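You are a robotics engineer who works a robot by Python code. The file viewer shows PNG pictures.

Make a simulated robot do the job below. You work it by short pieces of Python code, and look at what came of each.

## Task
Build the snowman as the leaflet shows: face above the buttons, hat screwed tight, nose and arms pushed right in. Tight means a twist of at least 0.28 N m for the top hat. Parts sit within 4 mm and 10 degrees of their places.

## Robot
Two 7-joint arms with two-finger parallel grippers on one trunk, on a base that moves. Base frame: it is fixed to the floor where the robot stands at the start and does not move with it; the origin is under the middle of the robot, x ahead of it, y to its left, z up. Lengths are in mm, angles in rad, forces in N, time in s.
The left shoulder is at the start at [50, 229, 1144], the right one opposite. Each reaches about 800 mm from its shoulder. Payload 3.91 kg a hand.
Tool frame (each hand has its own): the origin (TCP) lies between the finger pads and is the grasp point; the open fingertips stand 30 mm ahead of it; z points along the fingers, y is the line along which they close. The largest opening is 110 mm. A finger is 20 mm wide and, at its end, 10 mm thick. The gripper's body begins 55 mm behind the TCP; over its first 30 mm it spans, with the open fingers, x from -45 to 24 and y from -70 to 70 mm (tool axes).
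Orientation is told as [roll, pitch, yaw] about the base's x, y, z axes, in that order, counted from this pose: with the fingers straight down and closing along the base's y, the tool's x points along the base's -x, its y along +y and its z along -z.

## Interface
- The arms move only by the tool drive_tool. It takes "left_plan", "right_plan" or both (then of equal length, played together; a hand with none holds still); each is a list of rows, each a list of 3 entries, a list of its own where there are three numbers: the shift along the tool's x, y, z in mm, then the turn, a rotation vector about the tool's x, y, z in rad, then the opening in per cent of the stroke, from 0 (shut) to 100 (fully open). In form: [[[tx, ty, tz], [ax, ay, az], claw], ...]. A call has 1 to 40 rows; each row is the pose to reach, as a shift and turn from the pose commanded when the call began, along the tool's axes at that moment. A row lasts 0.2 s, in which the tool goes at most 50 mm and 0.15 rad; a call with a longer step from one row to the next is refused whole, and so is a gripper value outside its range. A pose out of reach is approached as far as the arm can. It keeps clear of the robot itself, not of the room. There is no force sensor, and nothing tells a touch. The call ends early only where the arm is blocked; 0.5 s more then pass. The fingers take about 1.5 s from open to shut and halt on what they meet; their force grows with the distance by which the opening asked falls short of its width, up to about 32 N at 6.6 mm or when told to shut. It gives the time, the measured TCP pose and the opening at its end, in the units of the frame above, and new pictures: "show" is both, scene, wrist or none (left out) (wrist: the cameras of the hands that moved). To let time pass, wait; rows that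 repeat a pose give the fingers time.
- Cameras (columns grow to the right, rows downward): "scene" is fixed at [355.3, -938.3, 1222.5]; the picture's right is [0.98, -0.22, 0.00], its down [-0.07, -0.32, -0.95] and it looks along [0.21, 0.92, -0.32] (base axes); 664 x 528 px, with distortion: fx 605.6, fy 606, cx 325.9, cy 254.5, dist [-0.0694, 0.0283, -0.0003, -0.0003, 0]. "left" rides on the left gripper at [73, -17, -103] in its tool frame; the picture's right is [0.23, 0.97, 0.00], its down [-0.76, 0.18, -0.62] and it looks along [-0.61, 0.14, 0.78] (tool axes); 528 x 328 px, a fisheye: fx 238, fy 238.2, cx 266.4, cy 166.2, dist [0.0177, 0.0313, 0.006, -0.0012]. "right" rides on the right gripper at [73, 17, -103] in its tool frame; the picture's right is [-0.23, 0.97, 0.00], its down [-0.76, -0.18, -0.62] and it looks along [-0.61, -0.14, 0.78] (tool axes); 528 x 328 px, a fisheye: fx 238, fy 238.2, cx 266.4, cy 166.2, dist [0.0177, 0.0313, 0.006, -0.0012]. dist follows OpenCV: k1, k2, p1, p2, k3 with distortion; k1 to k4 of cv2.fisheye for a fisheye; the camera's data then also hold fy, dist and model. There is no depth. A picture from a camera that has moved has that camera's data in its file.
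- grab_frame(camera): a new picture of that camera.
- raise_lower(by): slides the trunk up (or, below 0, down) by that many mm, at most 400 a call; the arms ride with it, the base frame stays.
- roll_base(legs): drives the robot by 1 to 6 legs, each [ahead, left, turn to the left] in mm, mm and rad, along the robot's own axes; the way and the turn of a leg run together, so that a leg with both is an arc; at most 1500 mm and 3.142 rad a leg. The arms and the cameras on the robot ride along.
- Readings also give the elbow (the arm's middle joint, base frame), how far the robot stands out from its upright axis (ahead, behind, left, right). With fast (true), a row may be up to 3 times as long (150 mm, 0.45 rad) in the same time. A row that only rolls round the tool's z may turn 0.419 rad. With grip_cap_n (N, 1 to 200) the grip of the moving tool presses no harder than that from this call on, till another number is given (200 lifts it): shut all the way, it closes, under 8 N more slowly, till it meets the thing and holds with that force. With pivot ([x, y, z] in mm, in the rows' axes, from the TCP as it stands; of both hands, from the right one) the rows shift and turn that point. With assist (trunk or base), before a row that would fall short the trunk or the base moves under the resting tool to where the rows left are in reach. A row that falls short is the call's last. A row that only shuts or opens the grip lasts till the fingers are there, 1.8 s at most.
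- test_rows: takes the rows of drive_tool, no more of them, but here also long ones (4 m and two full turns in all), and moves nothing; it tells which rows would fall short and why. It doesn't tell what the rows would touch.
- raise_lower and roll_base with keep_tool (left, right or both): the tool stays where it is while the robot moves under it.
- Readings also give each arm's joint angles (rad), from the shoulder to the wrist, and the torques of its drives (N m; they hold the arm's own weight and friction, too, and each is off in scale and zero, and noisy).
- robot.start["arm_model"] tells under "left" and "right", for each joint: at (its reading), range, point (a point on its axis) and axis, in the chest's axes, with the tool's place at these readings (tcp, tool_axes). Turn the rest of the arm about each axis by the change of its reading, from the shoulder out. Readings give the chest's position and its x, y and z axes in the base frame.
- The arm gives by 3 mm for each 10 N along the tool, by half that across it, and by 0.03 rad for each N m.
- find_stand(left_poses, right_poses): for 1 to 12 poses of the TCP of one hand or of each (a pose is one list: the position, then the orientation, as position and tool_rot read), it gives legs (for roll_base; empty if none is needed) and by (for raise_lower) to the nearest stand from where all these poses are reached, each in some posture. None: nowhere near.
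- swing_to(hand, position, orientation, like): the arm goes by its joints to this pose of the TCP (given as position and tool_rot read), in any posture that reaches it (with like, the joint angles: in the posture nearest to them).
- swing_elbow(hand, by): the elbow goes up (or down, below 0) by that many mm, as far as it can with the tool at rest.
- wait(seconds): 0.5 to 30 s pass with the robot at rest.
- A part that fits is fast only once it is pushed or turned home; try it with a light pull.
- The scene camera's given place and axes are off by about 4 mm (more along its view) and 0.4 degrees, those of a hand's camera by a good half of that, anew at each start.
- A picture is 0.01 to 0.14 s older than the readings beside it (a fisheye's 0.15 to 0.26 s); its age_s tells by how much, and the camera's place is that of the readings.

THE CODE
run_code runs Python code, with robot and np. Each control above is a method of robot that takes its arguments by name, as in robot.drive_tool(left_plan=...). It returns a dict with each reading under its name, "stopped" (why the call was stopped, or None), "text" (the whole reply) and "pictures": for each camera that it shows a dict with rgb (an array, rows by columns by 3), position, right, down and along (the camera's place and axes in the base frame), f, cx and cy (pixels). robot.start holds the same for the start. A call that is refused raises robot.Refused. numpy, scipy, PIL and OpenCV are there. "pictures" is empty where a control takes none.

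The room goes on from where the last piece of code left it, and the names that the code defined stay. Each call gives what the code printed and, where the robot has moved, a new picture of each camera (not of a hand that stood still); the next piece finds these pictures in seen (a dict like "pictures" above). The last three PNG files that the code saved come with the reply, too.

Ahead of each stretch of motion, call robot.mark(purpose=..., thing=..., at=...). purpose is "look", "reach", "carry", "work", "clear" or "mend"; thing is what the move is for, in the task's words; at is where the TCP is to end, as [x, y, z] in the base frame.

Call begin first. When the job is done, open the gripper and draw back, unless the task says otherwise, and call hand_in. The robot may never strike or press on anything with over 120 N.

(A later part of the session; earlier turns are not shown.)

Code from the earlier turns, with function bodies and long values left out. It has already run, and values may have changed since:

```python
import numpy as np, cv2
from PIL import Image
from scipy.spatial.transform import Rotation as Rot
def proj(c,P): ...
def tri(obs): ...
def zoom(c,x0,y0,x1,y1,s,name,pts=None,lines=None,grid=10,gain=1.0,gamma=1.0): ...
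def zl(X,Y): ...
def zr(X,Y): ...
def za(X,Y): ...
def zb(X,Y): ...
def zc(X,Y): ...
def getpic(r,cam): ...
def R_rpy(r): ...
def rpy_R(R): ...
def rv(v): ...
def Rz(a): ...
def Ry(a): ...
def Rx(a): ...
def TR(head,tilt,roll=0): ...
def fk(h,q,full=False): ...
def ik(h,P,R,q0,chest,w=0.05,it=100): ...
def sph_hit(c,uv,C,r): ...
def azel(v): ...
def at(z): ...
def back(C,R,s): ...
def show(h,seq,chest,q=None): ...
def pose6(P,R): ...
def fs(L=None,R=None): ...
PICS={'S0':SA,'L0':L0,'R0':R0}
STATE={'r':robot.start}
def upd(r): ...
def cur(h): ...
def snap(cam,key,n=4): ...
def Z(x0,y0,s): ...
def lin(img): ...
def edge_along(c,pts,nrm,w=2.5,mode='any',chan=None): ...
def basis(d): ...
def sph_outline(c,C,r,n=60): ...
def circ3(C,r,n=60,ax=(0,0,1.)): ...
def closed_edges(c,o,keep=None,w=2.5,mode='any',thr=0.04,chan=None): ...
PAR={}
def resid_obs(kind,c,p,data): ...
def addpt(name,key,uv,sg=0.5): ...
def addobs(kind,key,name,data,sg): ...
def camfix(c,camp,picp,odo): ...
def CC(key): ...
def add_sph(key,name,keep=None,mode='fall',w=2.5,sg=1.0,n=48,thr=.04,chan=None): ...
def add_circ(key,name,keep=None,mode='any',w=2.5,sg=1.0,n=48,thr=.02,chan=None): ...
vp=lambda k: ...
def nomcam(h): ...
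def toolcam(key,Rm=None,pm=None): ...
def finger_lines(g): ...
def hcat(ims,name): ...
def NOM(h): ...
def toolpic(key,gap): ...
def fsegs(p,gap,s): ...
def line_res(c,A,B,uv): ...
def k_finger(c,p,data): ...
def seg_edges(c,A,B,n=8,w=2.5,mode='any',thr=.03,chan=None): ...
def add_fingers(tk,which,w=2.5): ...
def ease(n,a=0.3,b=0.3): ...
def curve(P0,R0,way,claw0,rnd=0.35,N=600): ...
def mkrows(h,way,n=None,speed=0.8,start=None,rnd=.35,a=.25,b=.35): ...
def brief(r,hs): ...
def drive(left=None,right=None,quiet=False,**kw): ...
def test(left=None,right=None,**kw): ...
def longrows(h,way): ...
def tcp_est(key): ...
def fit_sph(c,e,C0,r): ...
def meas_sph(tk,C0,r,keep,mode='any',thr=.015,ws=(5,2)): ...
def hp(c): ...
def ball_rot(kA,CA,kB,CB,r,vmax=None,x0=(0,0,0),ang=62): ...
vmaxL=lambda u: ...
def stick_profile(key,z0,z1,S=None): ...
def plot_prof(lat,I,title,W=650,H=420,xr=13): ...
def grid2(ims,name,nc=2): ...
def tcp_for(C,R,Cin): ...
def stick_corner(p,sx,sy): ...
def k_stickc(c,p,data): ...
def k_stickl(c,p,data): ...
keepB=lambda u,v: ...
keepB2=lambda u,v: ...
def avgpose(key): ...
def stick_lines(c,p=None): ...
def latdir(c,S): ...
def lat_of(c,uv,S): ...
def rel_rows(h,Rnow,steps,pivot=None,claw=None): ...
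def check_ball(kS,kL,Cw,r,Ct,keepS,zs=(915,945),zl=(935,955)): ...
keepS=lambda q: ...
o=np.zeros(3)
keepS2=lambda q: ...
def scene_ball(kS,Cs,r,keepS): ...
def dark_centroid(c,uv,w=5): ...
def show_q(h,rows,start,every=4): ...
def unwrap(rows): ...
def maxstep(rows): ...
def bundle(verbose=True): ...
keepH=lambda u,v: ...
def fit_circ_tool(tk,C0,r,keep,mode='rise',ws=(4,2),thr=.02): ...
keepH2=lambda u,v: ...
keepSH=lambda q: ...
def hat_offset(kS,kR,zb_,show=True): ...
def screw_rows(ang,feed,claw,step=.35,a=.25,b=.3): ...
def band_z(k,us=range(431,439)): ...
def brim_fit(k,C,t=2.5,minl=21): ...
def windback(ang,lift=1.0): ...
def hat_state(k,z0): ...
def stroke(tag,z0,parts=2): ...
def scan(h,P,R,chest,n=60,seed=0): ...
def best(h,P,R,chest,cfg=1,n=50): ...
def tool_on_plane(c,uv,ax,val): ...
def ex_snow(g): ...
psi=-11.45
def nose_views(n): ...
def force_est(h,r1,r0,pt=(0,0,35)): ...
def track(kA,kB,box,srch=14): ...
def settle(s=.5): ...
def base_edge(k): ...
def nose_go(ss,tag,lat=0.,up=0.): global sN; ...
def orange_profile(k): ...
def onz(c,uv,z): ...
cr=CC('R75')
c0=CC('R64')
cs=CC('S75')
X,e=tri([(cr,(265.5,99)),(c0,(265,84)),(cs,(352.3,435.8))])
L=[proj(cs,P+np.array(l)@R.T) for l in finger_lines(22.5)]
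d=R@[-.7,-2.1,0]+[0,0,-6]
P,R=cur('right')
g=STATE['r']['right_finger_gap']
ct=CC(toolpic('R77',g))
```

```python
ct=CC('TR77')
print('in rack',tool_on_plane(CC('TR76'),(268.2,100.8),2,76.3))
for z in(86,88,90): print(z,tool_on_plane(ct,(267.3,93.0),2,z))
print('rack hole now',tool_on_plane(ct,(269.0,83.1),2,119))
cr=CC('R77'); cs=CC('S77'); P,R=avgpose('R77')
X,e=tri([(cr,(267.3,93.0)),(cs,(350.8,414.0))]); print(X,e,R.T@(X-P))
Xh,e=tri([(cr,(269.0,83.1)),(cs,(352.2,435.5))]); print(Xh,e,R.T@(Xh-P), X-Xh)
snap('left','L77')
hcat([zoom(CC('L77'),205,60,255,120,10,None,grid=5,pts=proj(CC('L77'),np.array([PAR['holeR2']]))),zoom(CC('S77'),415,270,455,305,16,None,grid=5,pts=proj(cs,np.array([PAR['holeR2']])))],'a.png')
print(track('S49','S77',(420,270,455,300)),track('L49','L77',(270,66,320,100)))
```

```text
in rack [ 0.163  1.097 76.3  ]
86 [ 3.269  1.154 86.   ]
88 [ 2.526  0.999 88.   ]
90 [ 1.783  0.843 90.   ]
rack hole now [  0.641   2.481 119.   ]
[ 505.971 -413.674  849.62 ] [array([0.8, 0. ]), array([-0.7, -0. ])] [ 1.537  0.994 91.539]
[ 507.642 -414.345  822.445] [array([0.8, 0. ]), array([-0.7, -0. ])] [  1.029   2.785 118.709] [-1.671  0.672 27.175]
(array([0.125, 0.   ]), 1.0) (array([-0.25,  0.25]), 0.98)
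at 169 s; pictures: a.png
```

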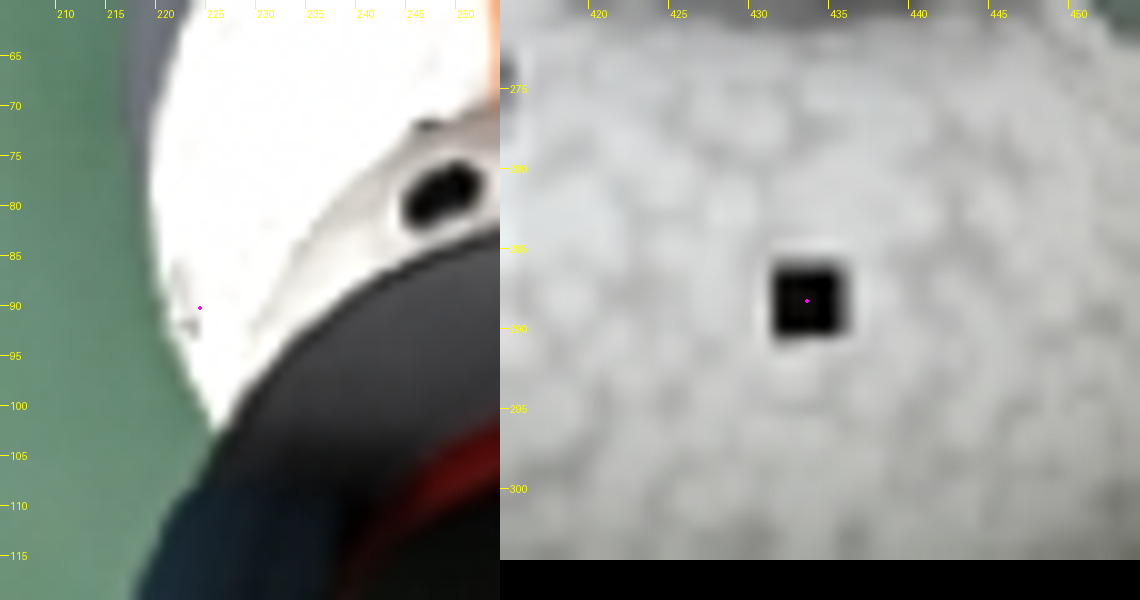

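```python
TIP=np.array([1.6,.9,90.5])
HR=np.array([682.0,-213.3,896.7])
RaIn=TR(psi+90,62.4,180); aR=RaIn[:,2]; print(aR,RaIn)
Ppre=HR-aR*14-RaIn@TIP; print(Ppre)
cs=CC('S77')
print('leaflet2 corner',tool_on_plane(cs,(588,508),2,807),' leaflet1 corners',tool_on_plane(cs,(578,421),2,807),tool_on_plane(cs,(458,300),2,807))
P0,R0=cur('right')
Rm=Rot.from_matrix([R0,RaIn]).mean(weights=[.35,.65]).as_matrix()
way=[(np.array([600.,-385,968]),Rm,0),(Ppre-aR*22,RaIn,0),(Ppre,RaIn,0)]
rows=mkrows('right',way,speed=.8,rnd=.4,b=.4); print(len(rows),maxstep(rows))
for r_ in rows:
    P=P0+R0@r_[0]; R=R0@rv(np.array(r_[1])); print(np.round(P),'tip',np.round(P+R@TIP),'cam',np.round(P+R@[73,17,-103]),'wrist',np.round(P-R[:,2]*230))
r=test(right=rows)
```

```text
[ 0.176  0.869 -0.463] [[ 0.092  0.98   0.176]
 [ 0.454 -0.199  0.869]
 [ 0.886  0.    -0.463]]
[ 662.587 -304.613  943.697]
leaflet2 corner [ 701.488 -559.292  807.   ]  leaflet1 corners [ 777.591 -432.152  807.   ] [791.452 -69.995 807.   ]
13 (np.float64(26.19237827035582), np.float64(0.1196891495644071))
[ 511. -413.  944.] tip [ 512. -409.  853.] cam [ 531. -345. 1049.] wrist [ 510. -421. 1173.]
[ 520. -410.  946.] tip [ 522. -399.  856.] cam [ 540. -350. 1056.] wrist [ 518. -435. 1175.]
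[ 534. -406.  950.] tip [ 538. -385.  862.] cam [ 554. -358. 1067.] wrist [ 528. -455. 1175.]
[ 550. -401.  954.] tip [ 555. -370.  869.] cam [ 568. -367. 1076.] wrist [ 539. -476. 1171.]
[ 565. -396.  958.] tip [ 572. -355.  878.] cam [ 582. -377. 1083.] wrist [ 550. -496. 1165.]
[ 581. -391.  963.] tip [ 589. -341.  888.] cam [ 596. -388. 1089.] wrist [ 561. -514. 1156.]
[ 597. -383.  965.] tip [ 607. -325.  897.] cam [ 610. -395. 1091.] wrist [ 572. -528. 1142.]
[ 614. -370.  964.] tip [ 627. -304.  903.] cam [ 625. -396. 1088.] wrist [ 585. -534. 1123.]
[ 632. -351.  960.] tip [ 647. -279.  907.] cam [ 641. -392. 1081.] wrist [ 598. -532. 1099.]
[ 647. -336.  957.] tip [ 663. -260.  910.] cam [ 654. -387. 1073.] wrist [ 609. -528. 1078.]
[ 658. -324.  953.] tip [ 674. -245.  912.] cam [ 663. -383. 1066.] wrist [ 617. -523. 1062.]
[ 661. -311.  947.] tip [ 678. -232.  907.] cam [ 666. -371. 1060.] wrist [ 621. -511. 1054.]
[ 663. -305.  944.] tip [ 680. -225.  903.] cam [ 668. -364. 1056.] wrist [ 622. -504. 1050.]
every row is in reach
at 169 s; pictures: scene
```

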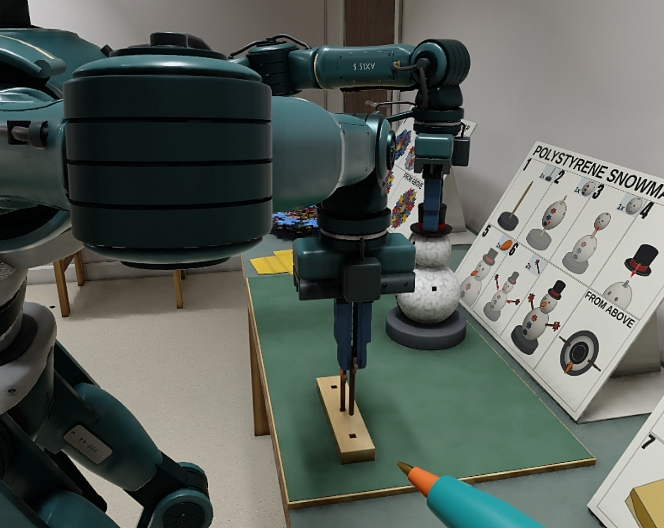

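```python
robot.mark(purpose='carry',thing='arm',at=[float(x) for x in Ppre])
drive(right=rows)
settle(); FREE=STATE['r']
snap('right','R78');snap('scene','S78');snap('left','L78')
ct=CC(toolpic('R78',4.2)); P,R=avgpose('R78'); print(P,rpy_R(R),rpy_R(RaIn),P+R@TIP, R.T@(HR-P)-TIP)
hcat([zoom(ct,240,60,295,130,11,None,pts=proj(ct,np.array([TIP+[0,0,z] for z in(0,5,10,14,20)])),gamma=1,grid=5),zoom(CC('L78'),150,60,240,130,8,None,grid=5,pts=proj(CC('L78'),np.array([HR-aR*s for s in(0,14,30,50,70)])))],'a.png')
```

```text
t 172.0 stopped None chest [147.8, -173.0, 1142.2]
right [663.3, -306.8, 945.2] [0.008, 1.091, -1.763] gap 4.2 
  q [1.339, 0.937, -1.59, 1.609, -0.66, 0.698, -1.304] tq [12.56, 1.16, 6.52, 0.8, 0.43, -0.3, 0.04] elbow [390.0, -640.1, 1092.7]
[ 663.944 -306.027  944.529] [ 0.01   1.091 -1.762] [ 0.     1.089 -1.771] [ 681.12  -226.849  904.164] [-0.401 -1.867 15.376]
at 172 s; pictures: scene, right, a.png
```

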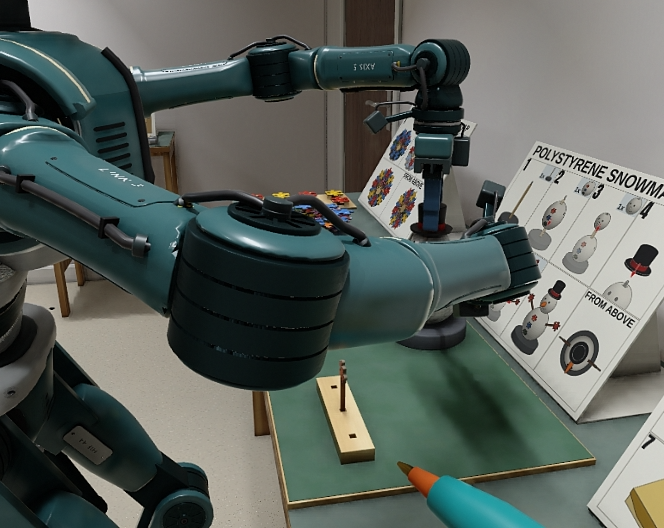

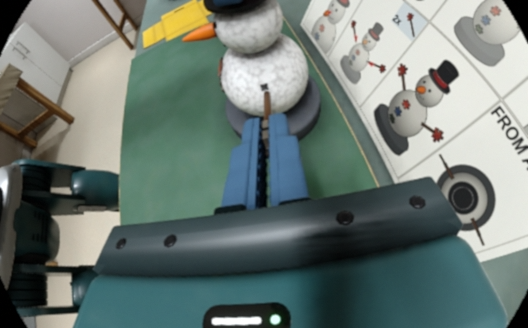

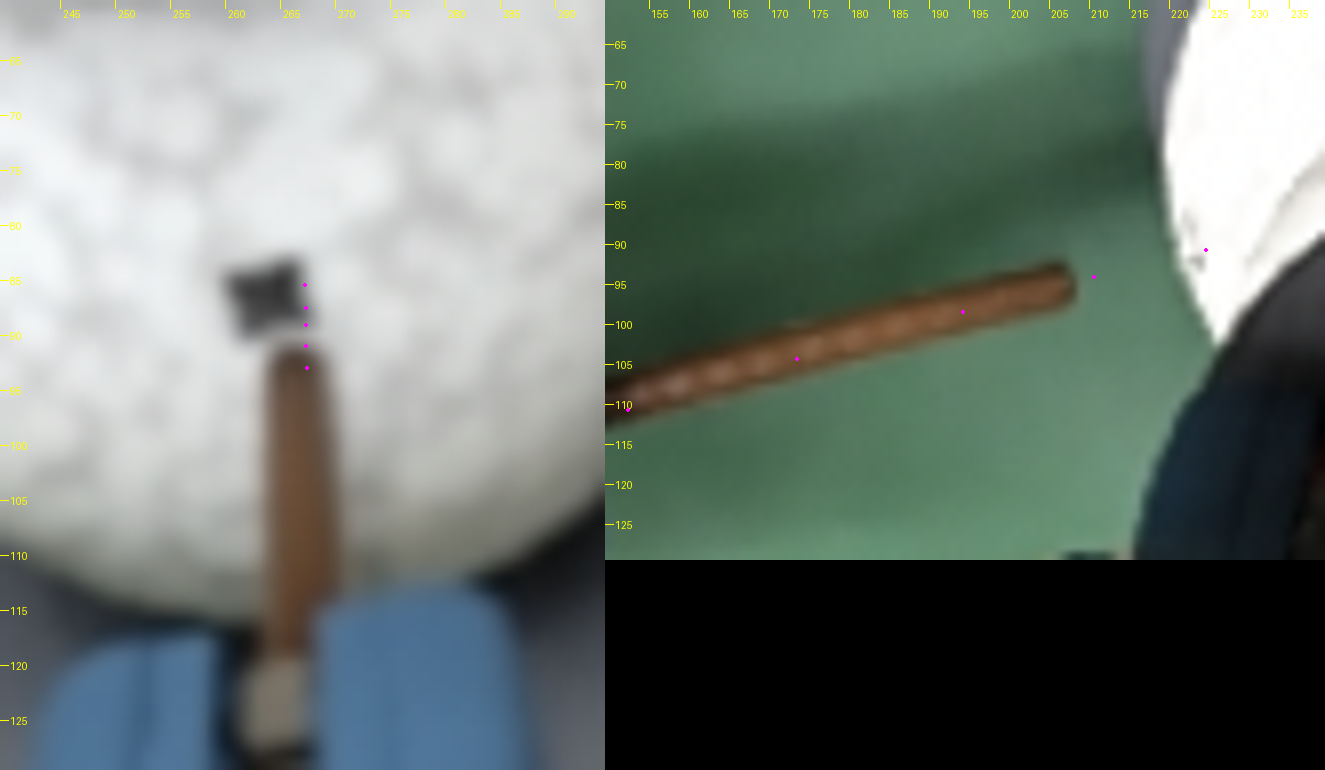

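```python
cr=CC('R78'); cl=CC('L78'); P,R=avgpose('R78')
hR=dark_centroid(cr,(264,86),4); print(hR)
Xt,e=tri([(cr,(266.6,93.0)),(cl,(208.3,94.6))]); print('tip',Xt,e,R.T@(Xt-P))
Xh,e=tri([(cr,(264.0,86.7)),(cl,(222.8,89.7))]); print('hole',Xh,e,R.T@(Xh-P))
print('diff tool',R.T@(Xh-Xt))
ct=CC('TR78')
Cb_t=R.T@(np.array([690.5,-172.5,875.])-P); print(Cb_t)
hcat([zoom(ct,210,20,320,130,6,None,lines=[sph_outline(ct,Cb_t,47.3,120)]),zoom(cl,205,20,325,130,6,None,lines=[sph_outline(cl,np.array([690.5,-172.5,875.]),47.3,120)])],'a.png')
zoom(cl,212,78,234,104,30,'b.png',gamma=3,grid=2)
```

```text
[264.01   86.618]
tip [ 680.197 -227.336  904.148] [array([-1.1,  0.8]), array([0.5, 1.1])] [ 1.284  0.091 89.919]
hole [ 681.015 -213.989  898.642] [array([-0.9,  0.7]), array([0.5, 1. ])] [  2.523  -1.786 104.205]
diff tool [ 1.239 -1.878 14.285]
[  1.194  -0.851 152.862]
at 172 s; pictures: a.png, b.png
```

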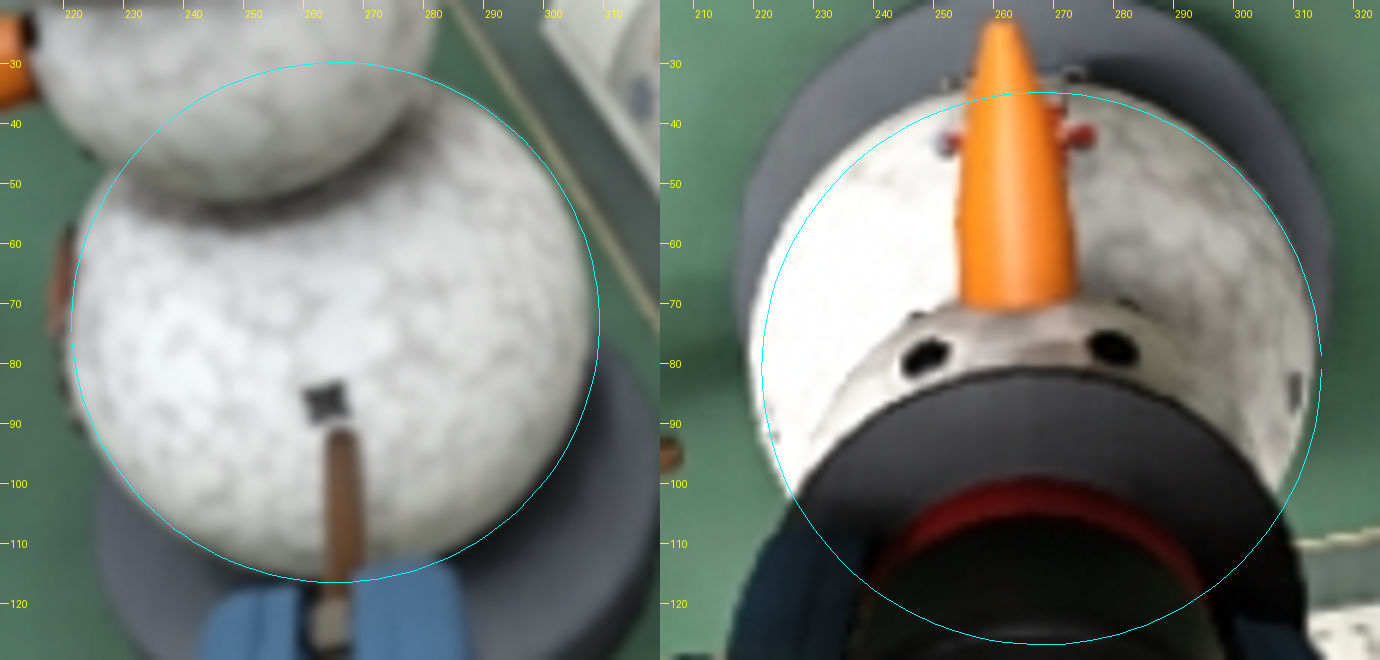

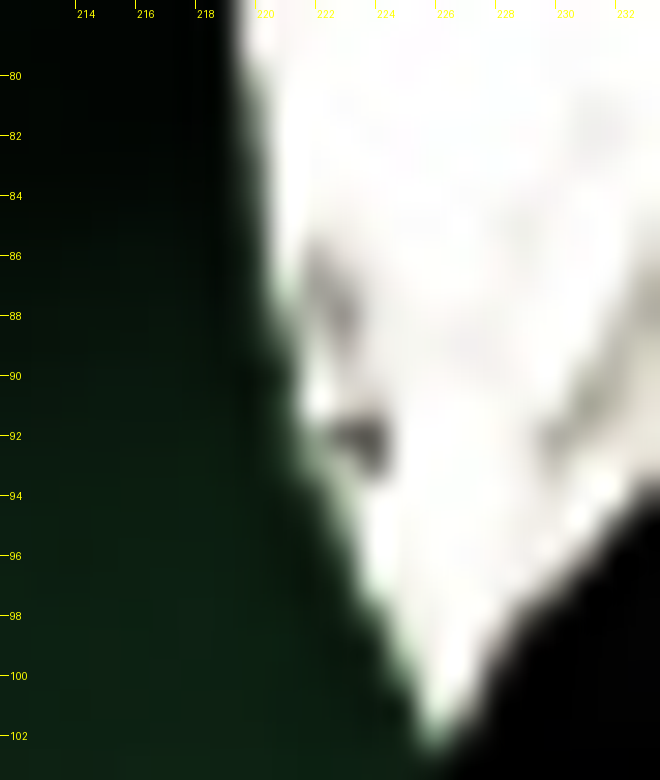

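```python
def trows(steps,claw=0): return [[[float(x) for x in s[:3]],[0.,0.,0.],float(s[3] if len(s)>3 else claw)] for s in steps]
P,R=cur('right')
robot.mark(purpose='carry',thing='arm',at=[float(x) for x in P+R@[1.4,-1.9,11]])
drive(right=trows([(.6,-.8,2),(1.2,-1.6,5.5),(1.4,-1.9,9),(1.4,-1.9,11)]))
settle(); FREE=STATE['r']
def arm_views(n,h='right'):
    snap('right',f'R{n}');snap('left',f'L{n}')
    hcat([zoom(PICS[f'R{n}'],250,75,285,115,18,None,grid=2),zoom(PICS[f'L{n}'],195,75,235,110,18,None,grid=5,gamma=1.6)],'a.png')
arm_views(79)
```

```text
t 173.7 stopped None chest [147.7, -173.0, 1142.2]
right [664.6, -293.4, 938.8] [0.006, 1.091, -1.764] gap 4.2 
  q [1.333, 0.915, -1.597, 1.613, -0.672, 0.672, -1.29] tq [12.71, 0.97, 6.57, 0.41, 0.44, -0.24, 0.03] elbow [396.4, -635.3, 1095.4]
at 174 s; pictures: scene, right, a.png
```

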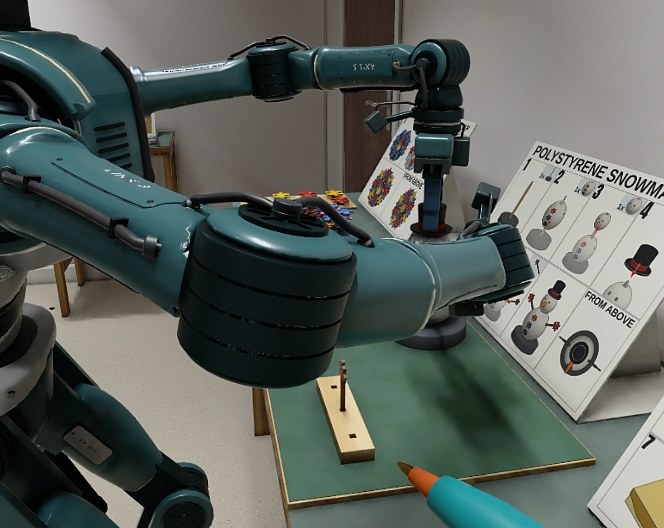

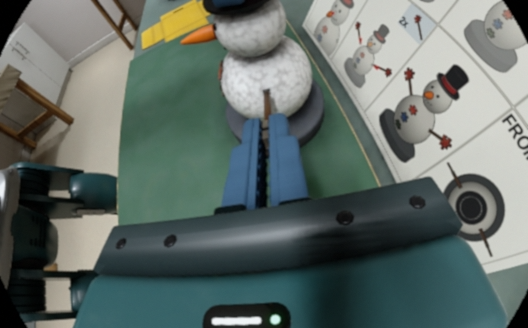

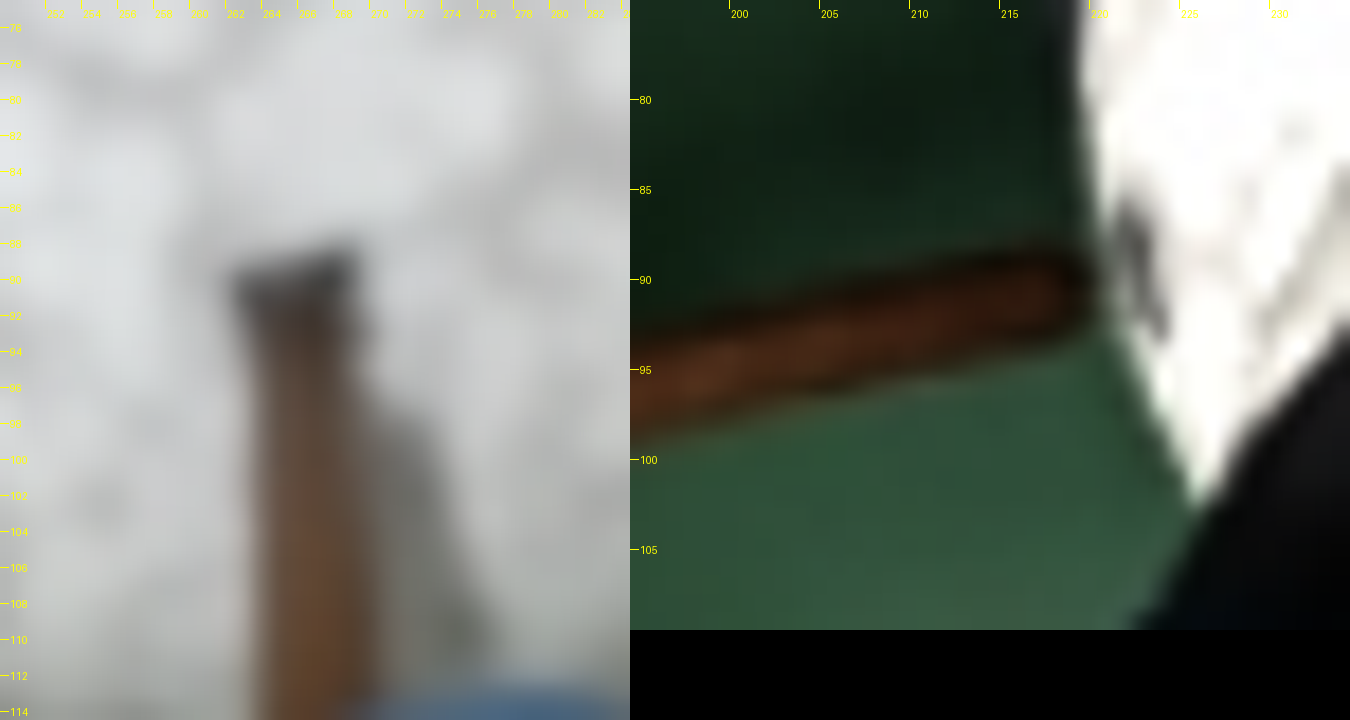

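```python
P,R=cur('right')
robot.mark(purpose='work',thing='arm',at=[float(x) for x in P+R@[.7,-.2,6.5]])
drive(right=trows([(.5,-.2,.6),(.7,-.2,2),(.7,-.2,4.2),(.7,-.2,6.5)]))
settle()
arm_views(80)
print(R.T@force_est('right',STATE['r'],FREE,pt=TIP),R.T@(cur('right')[0]-P),track('L79','L80',(170,92,205,110)),track('L79','L80',(270,66,320,100)))
```

```text
t 175.3 stopped None chest [147.8, -172.9, 1142.2]
right [665.1, -287.2, 935.5] [0.008, 1.091, -1.763] gap 4.2 
  q [1.33, 0.897, -1.6, 1.607, -0.679, 0.658, -1.285] tq [11.89, 1.07, 7.01, 0.61, 0.59, -0.28, -0.06] elbow [399.8, -631.2, 1091.9]
[-0.196  0.103 -0.341] [-0.226 -0.926  6.925] (array([ 3.375, -1.25 ]), 0.99) (array([0., 0.]), 1.0)
at 176 s; pictures: scene, right, a.png
```

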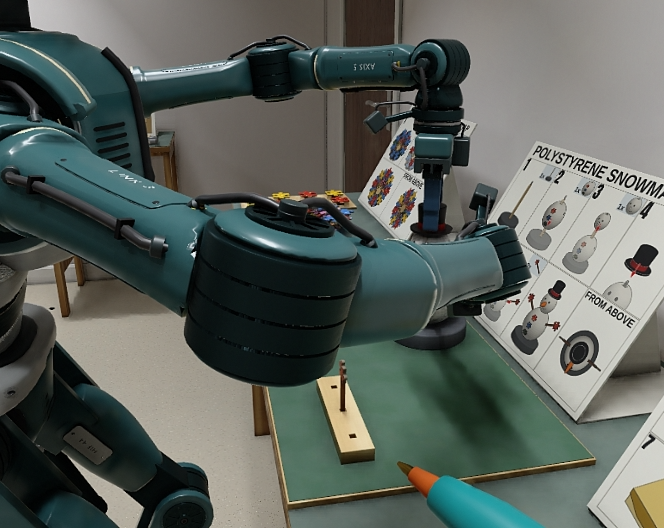

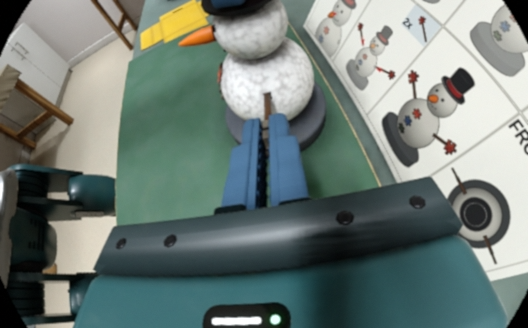

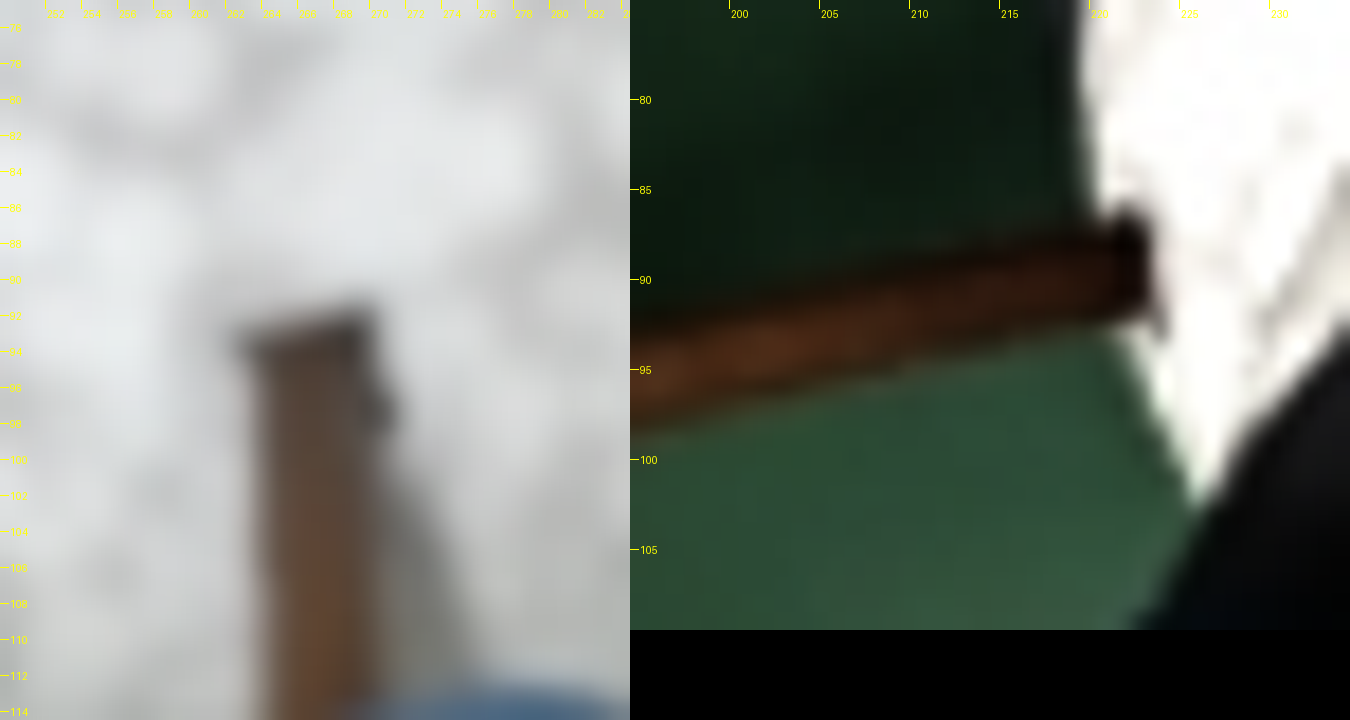

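```python
P80,R=cur('right'); sA=0
Image.fromarray(PICS['L80']['rgb']).resize((1056,656),Image.BICUBIC).save('b.png')
def arm_state(n):
    snap('right',f'R{n}');snap('left',f'L{n}')
    f=R.T@force_est('right',STATE['r'],FREE,pt=TIP)
    print(n,'cmd',sA,'read',np.round(R.T@(cur('right')[0]-P80),1),'force',np.round(f,1),'body in R',track('R80',f'R{n}',(235,65,260,100)),'fingers in L',track('L80',f'L{n}',(120,90,165,135),srch=24),'body in L',track('L80',f'L{n}',(270,30,320,100)),STATE['r']['left_position'])
    return f
robot.mark(purpose='work',thing='arm',at=[float(x) for x in P80+R@[0,0,12]])
drive(right=trows([(0,.15,1.5),(-.1,.3,4),(-.1,.3,6.5),(-.1,.3,8)]),quiet=True); sA=8
f=arm_state(81)
hcat([zoom(PICS['R81'],250,75,285,115,18,None,grid=2),zoom(PICS['L81'],195,75,235,110,18,None,grid=5,gamma=1.6)],'a.png')
```

```text
81 cmd 8 read [1.6 1.7 6.6] force [-0.1  0.5  1.5] body in R (array([-0.625,  2.75 ]), 0.99) fingers in L (array([ 7.375, -2.375]), 0.99) body in L (array([0.   , 0.125]), 1.0) [688.5, -173.0, 1006.8]
at 177 s; pictures: scene, right, b.png, a.png
```

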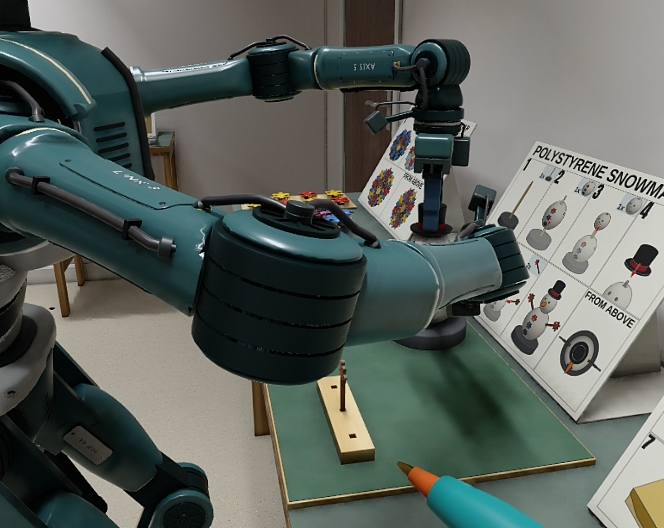

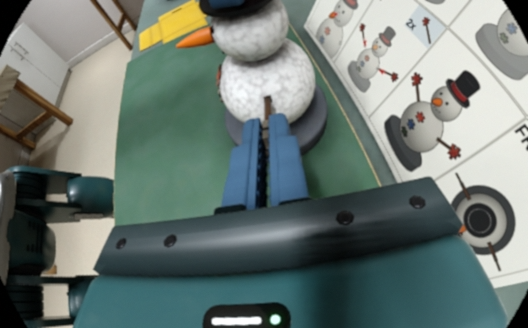

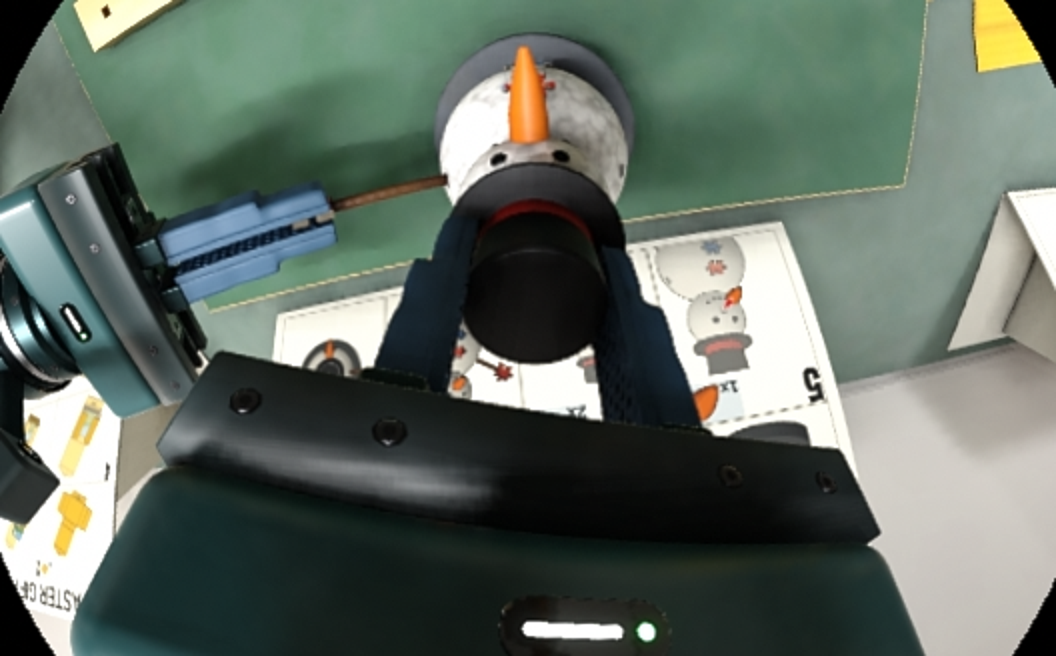

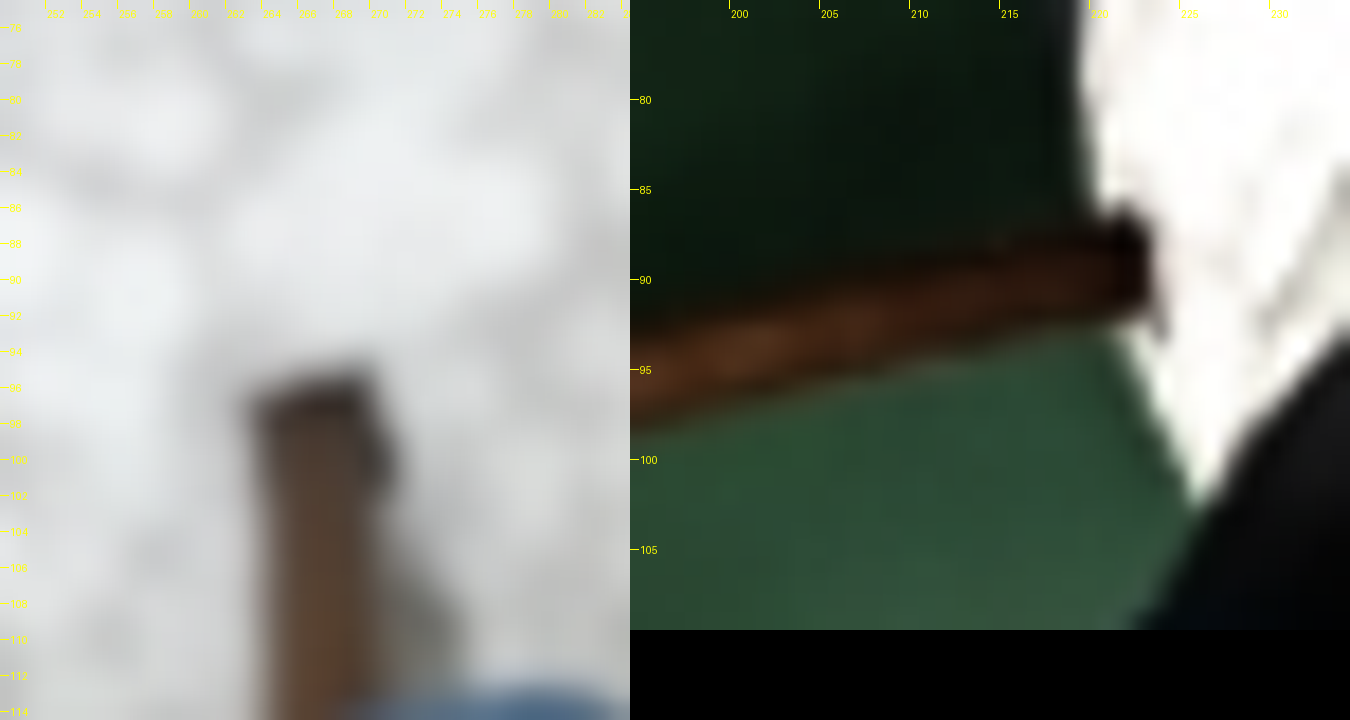

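```python
for n in (82,83,84):
    drive(right=trows([(0,0,1.2),(0,0,2.8),(0,0,3.5)]),quiet=True); sA+=3.5
    f=arm_state(n)
    if f[2]>4: break
hcat([zoom(PICS[f'R{n}'],250,80,285,120,18,None,grid=2),zoom(PICS[f'L{n}'],160,70,240,125,9,None,grid=5,gamma=1.2)],'a.png')
```

```text
82 cmd 11.5 read [1.  1.4 9.5] force [-0.2  0.1  3.3] body in R (array([-1.5  ,  4.375]), 0.98) fingers in L (array([10.625, -2.625]), 0.99) body in L (array([0., 0.]), 1.0) [688.5, -173.0, 1006.8]
83 cmd 15.0 read [ 1.6  0.2 12.1] force [-1.   0.7  6.9] body in R (array([-1.875,  5.25 ]), 0.97) fingers in L (array([12.875, -3.25 ]), 0.98) body in L (array([0., 0.]), 1.0) [688.5, -172.9, 1006.8]
at 179 s; pictures: scene, right, a.png
```

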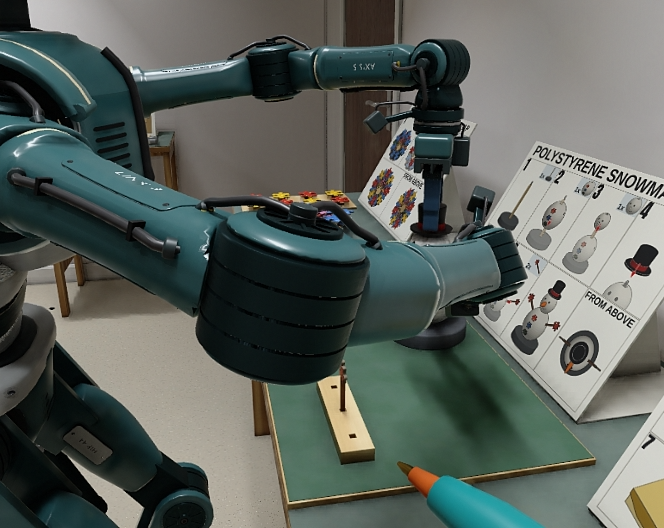

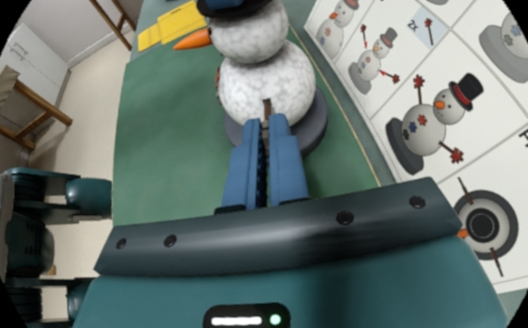

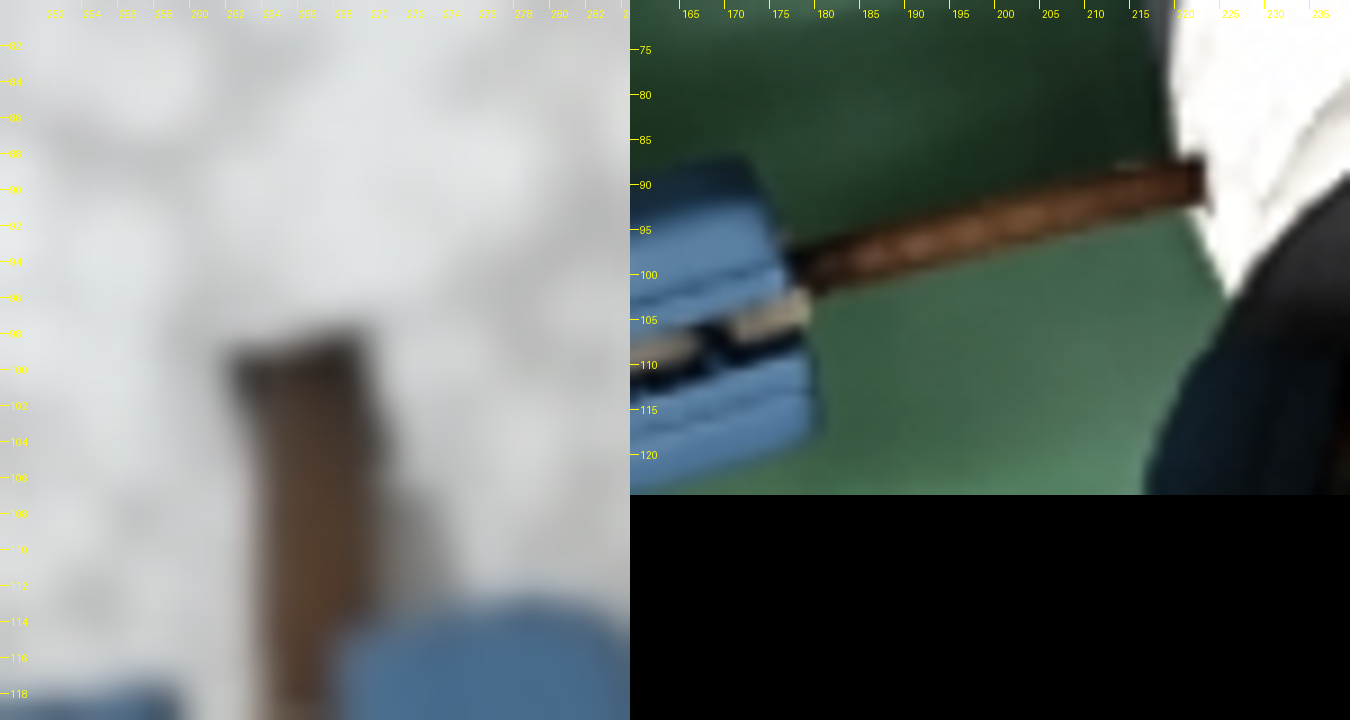

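```python
drive(right=trows([(.2,0,1.2),(.3,-.1,2.5)]),quiet=True); sA+=2.5
f=arm_state(84)
print(track('L83','L84',(135,85,182,130)),track('L83','L84',(168,100,182,110),srch=5),track('R83','R84',(235,70,260,105)))
```

```text
84 cmd 17.5 read [ 2.3  0.2 15.7] force [-0.7  0.3  6.1] body in R (array([-1.875,  6.75 ]), 0.97) fingers in L (array([15.25, -4.  ]), 0.98) body in L (array([0., 0.]), 1.0) [688.4, -172.9, 1006.8]
(array([ 2.375, -0.75 ]), 0.99) (array([ 2.375, -0.625]), 0.97) (array([0.125, 1.625]), 0.99)
at 180 s; pictures: scene, right
```

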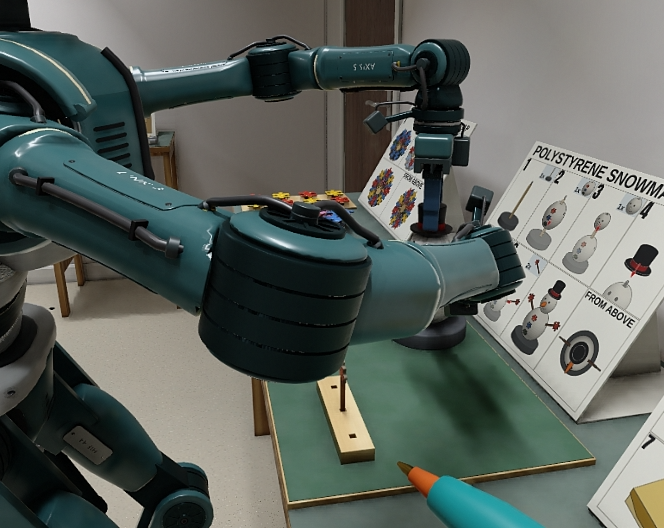

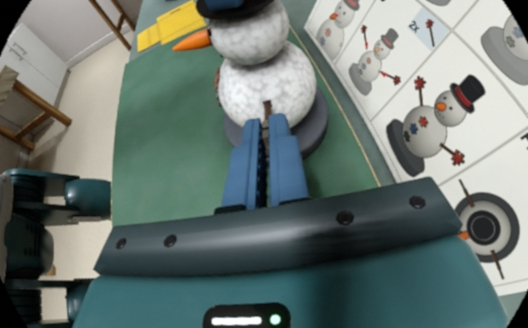

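```python
for n in (85,86,87):
    drive(right=trows([(0,0,1.2),(0,0,2.5)]),quiet=True); sA+=2.5
    f=arm_state(n)
    t=track(f'L{n-1}',f'L{n}',(138,85,186,130))[0]; print('step',t)
    if np.hypot(*t)<1.2 or f[2]>12: break
hcat([zoom(PICS[f'R{n}'],250,80,285,120,18,None,grid=2),zoom(PICS[f'L{n}'],160,70,240,125,9,None,grid=5,gamma=1.2)],'a.png')
```

```text
85 cmd 20.0 read [ 3.3 -0.5 15.6] force [-0.8  0.3  6.8] body in R (array([-2.125,  8.   ]), 0.96) fingers in L (array([18.125, -4.625]), 0.98) body in L (array([0., 0.]), 1.0) [688.4, -172.9, 1006.8]
step [ 2.875 -0.625]
86 cmd 22.5 read [ 2.5  0.3 16.6] force [-1.9  1.2  9.4] body in R (array([-2.   ,  8.875]), 0.96) fingers in L (array([20.   , -5.125]), 0.97) body in L (array([0., 0.]), 1.0) [688.4, -172.9, 1006.8]
step [ 1.75 -0.5 ]
87 cmd 25.0 read [ 2.7  1.1 19.5] force [-2.4  1.1 10.4] body in R (array([-2.75, 10.25]), 0.95) fingers in L (array([21.875, -5.25 ]), 0.97) body in L (array([0., 0.]), 1.0) [688.4, -172.8, 1006.7]
step [ 1.875 -0.125]
at 182 s; pictures: scene, right, a.png
```

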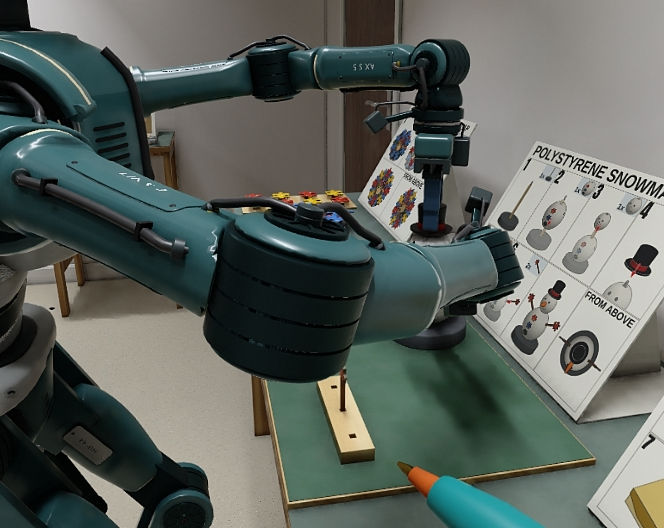

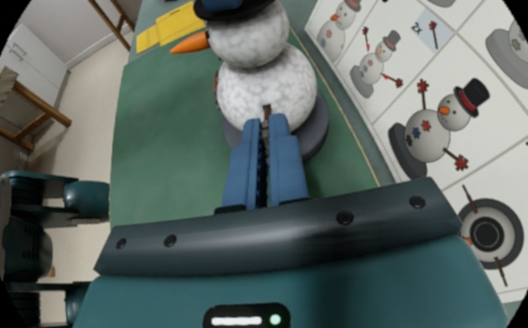

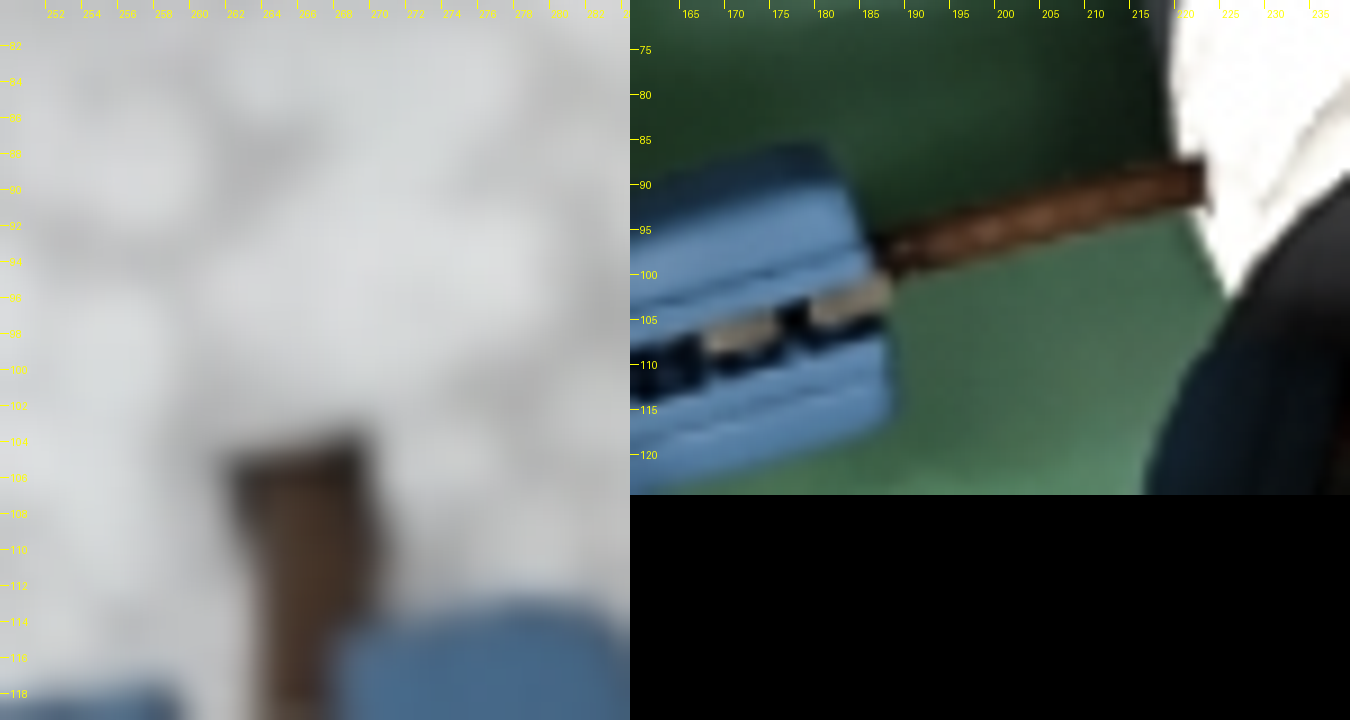

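```python
snap('scene','S87',n=12); snap('right','R87b',n=8)
cs=CC('S87')
# leaflet plane from its bottom edge and the top-left corner seen in two cameras
hcat([zoom(cs,510,270,620,390,9,None,grid=10)],'a.png')
hcat([zoom(PICS['R87b'],380,70,528,290,5,None,grid=10)],'b.png')
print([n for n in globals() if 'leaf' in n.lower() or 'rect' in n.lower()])
```

```text
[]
at 182 s; pictures: a.png, b.png
```

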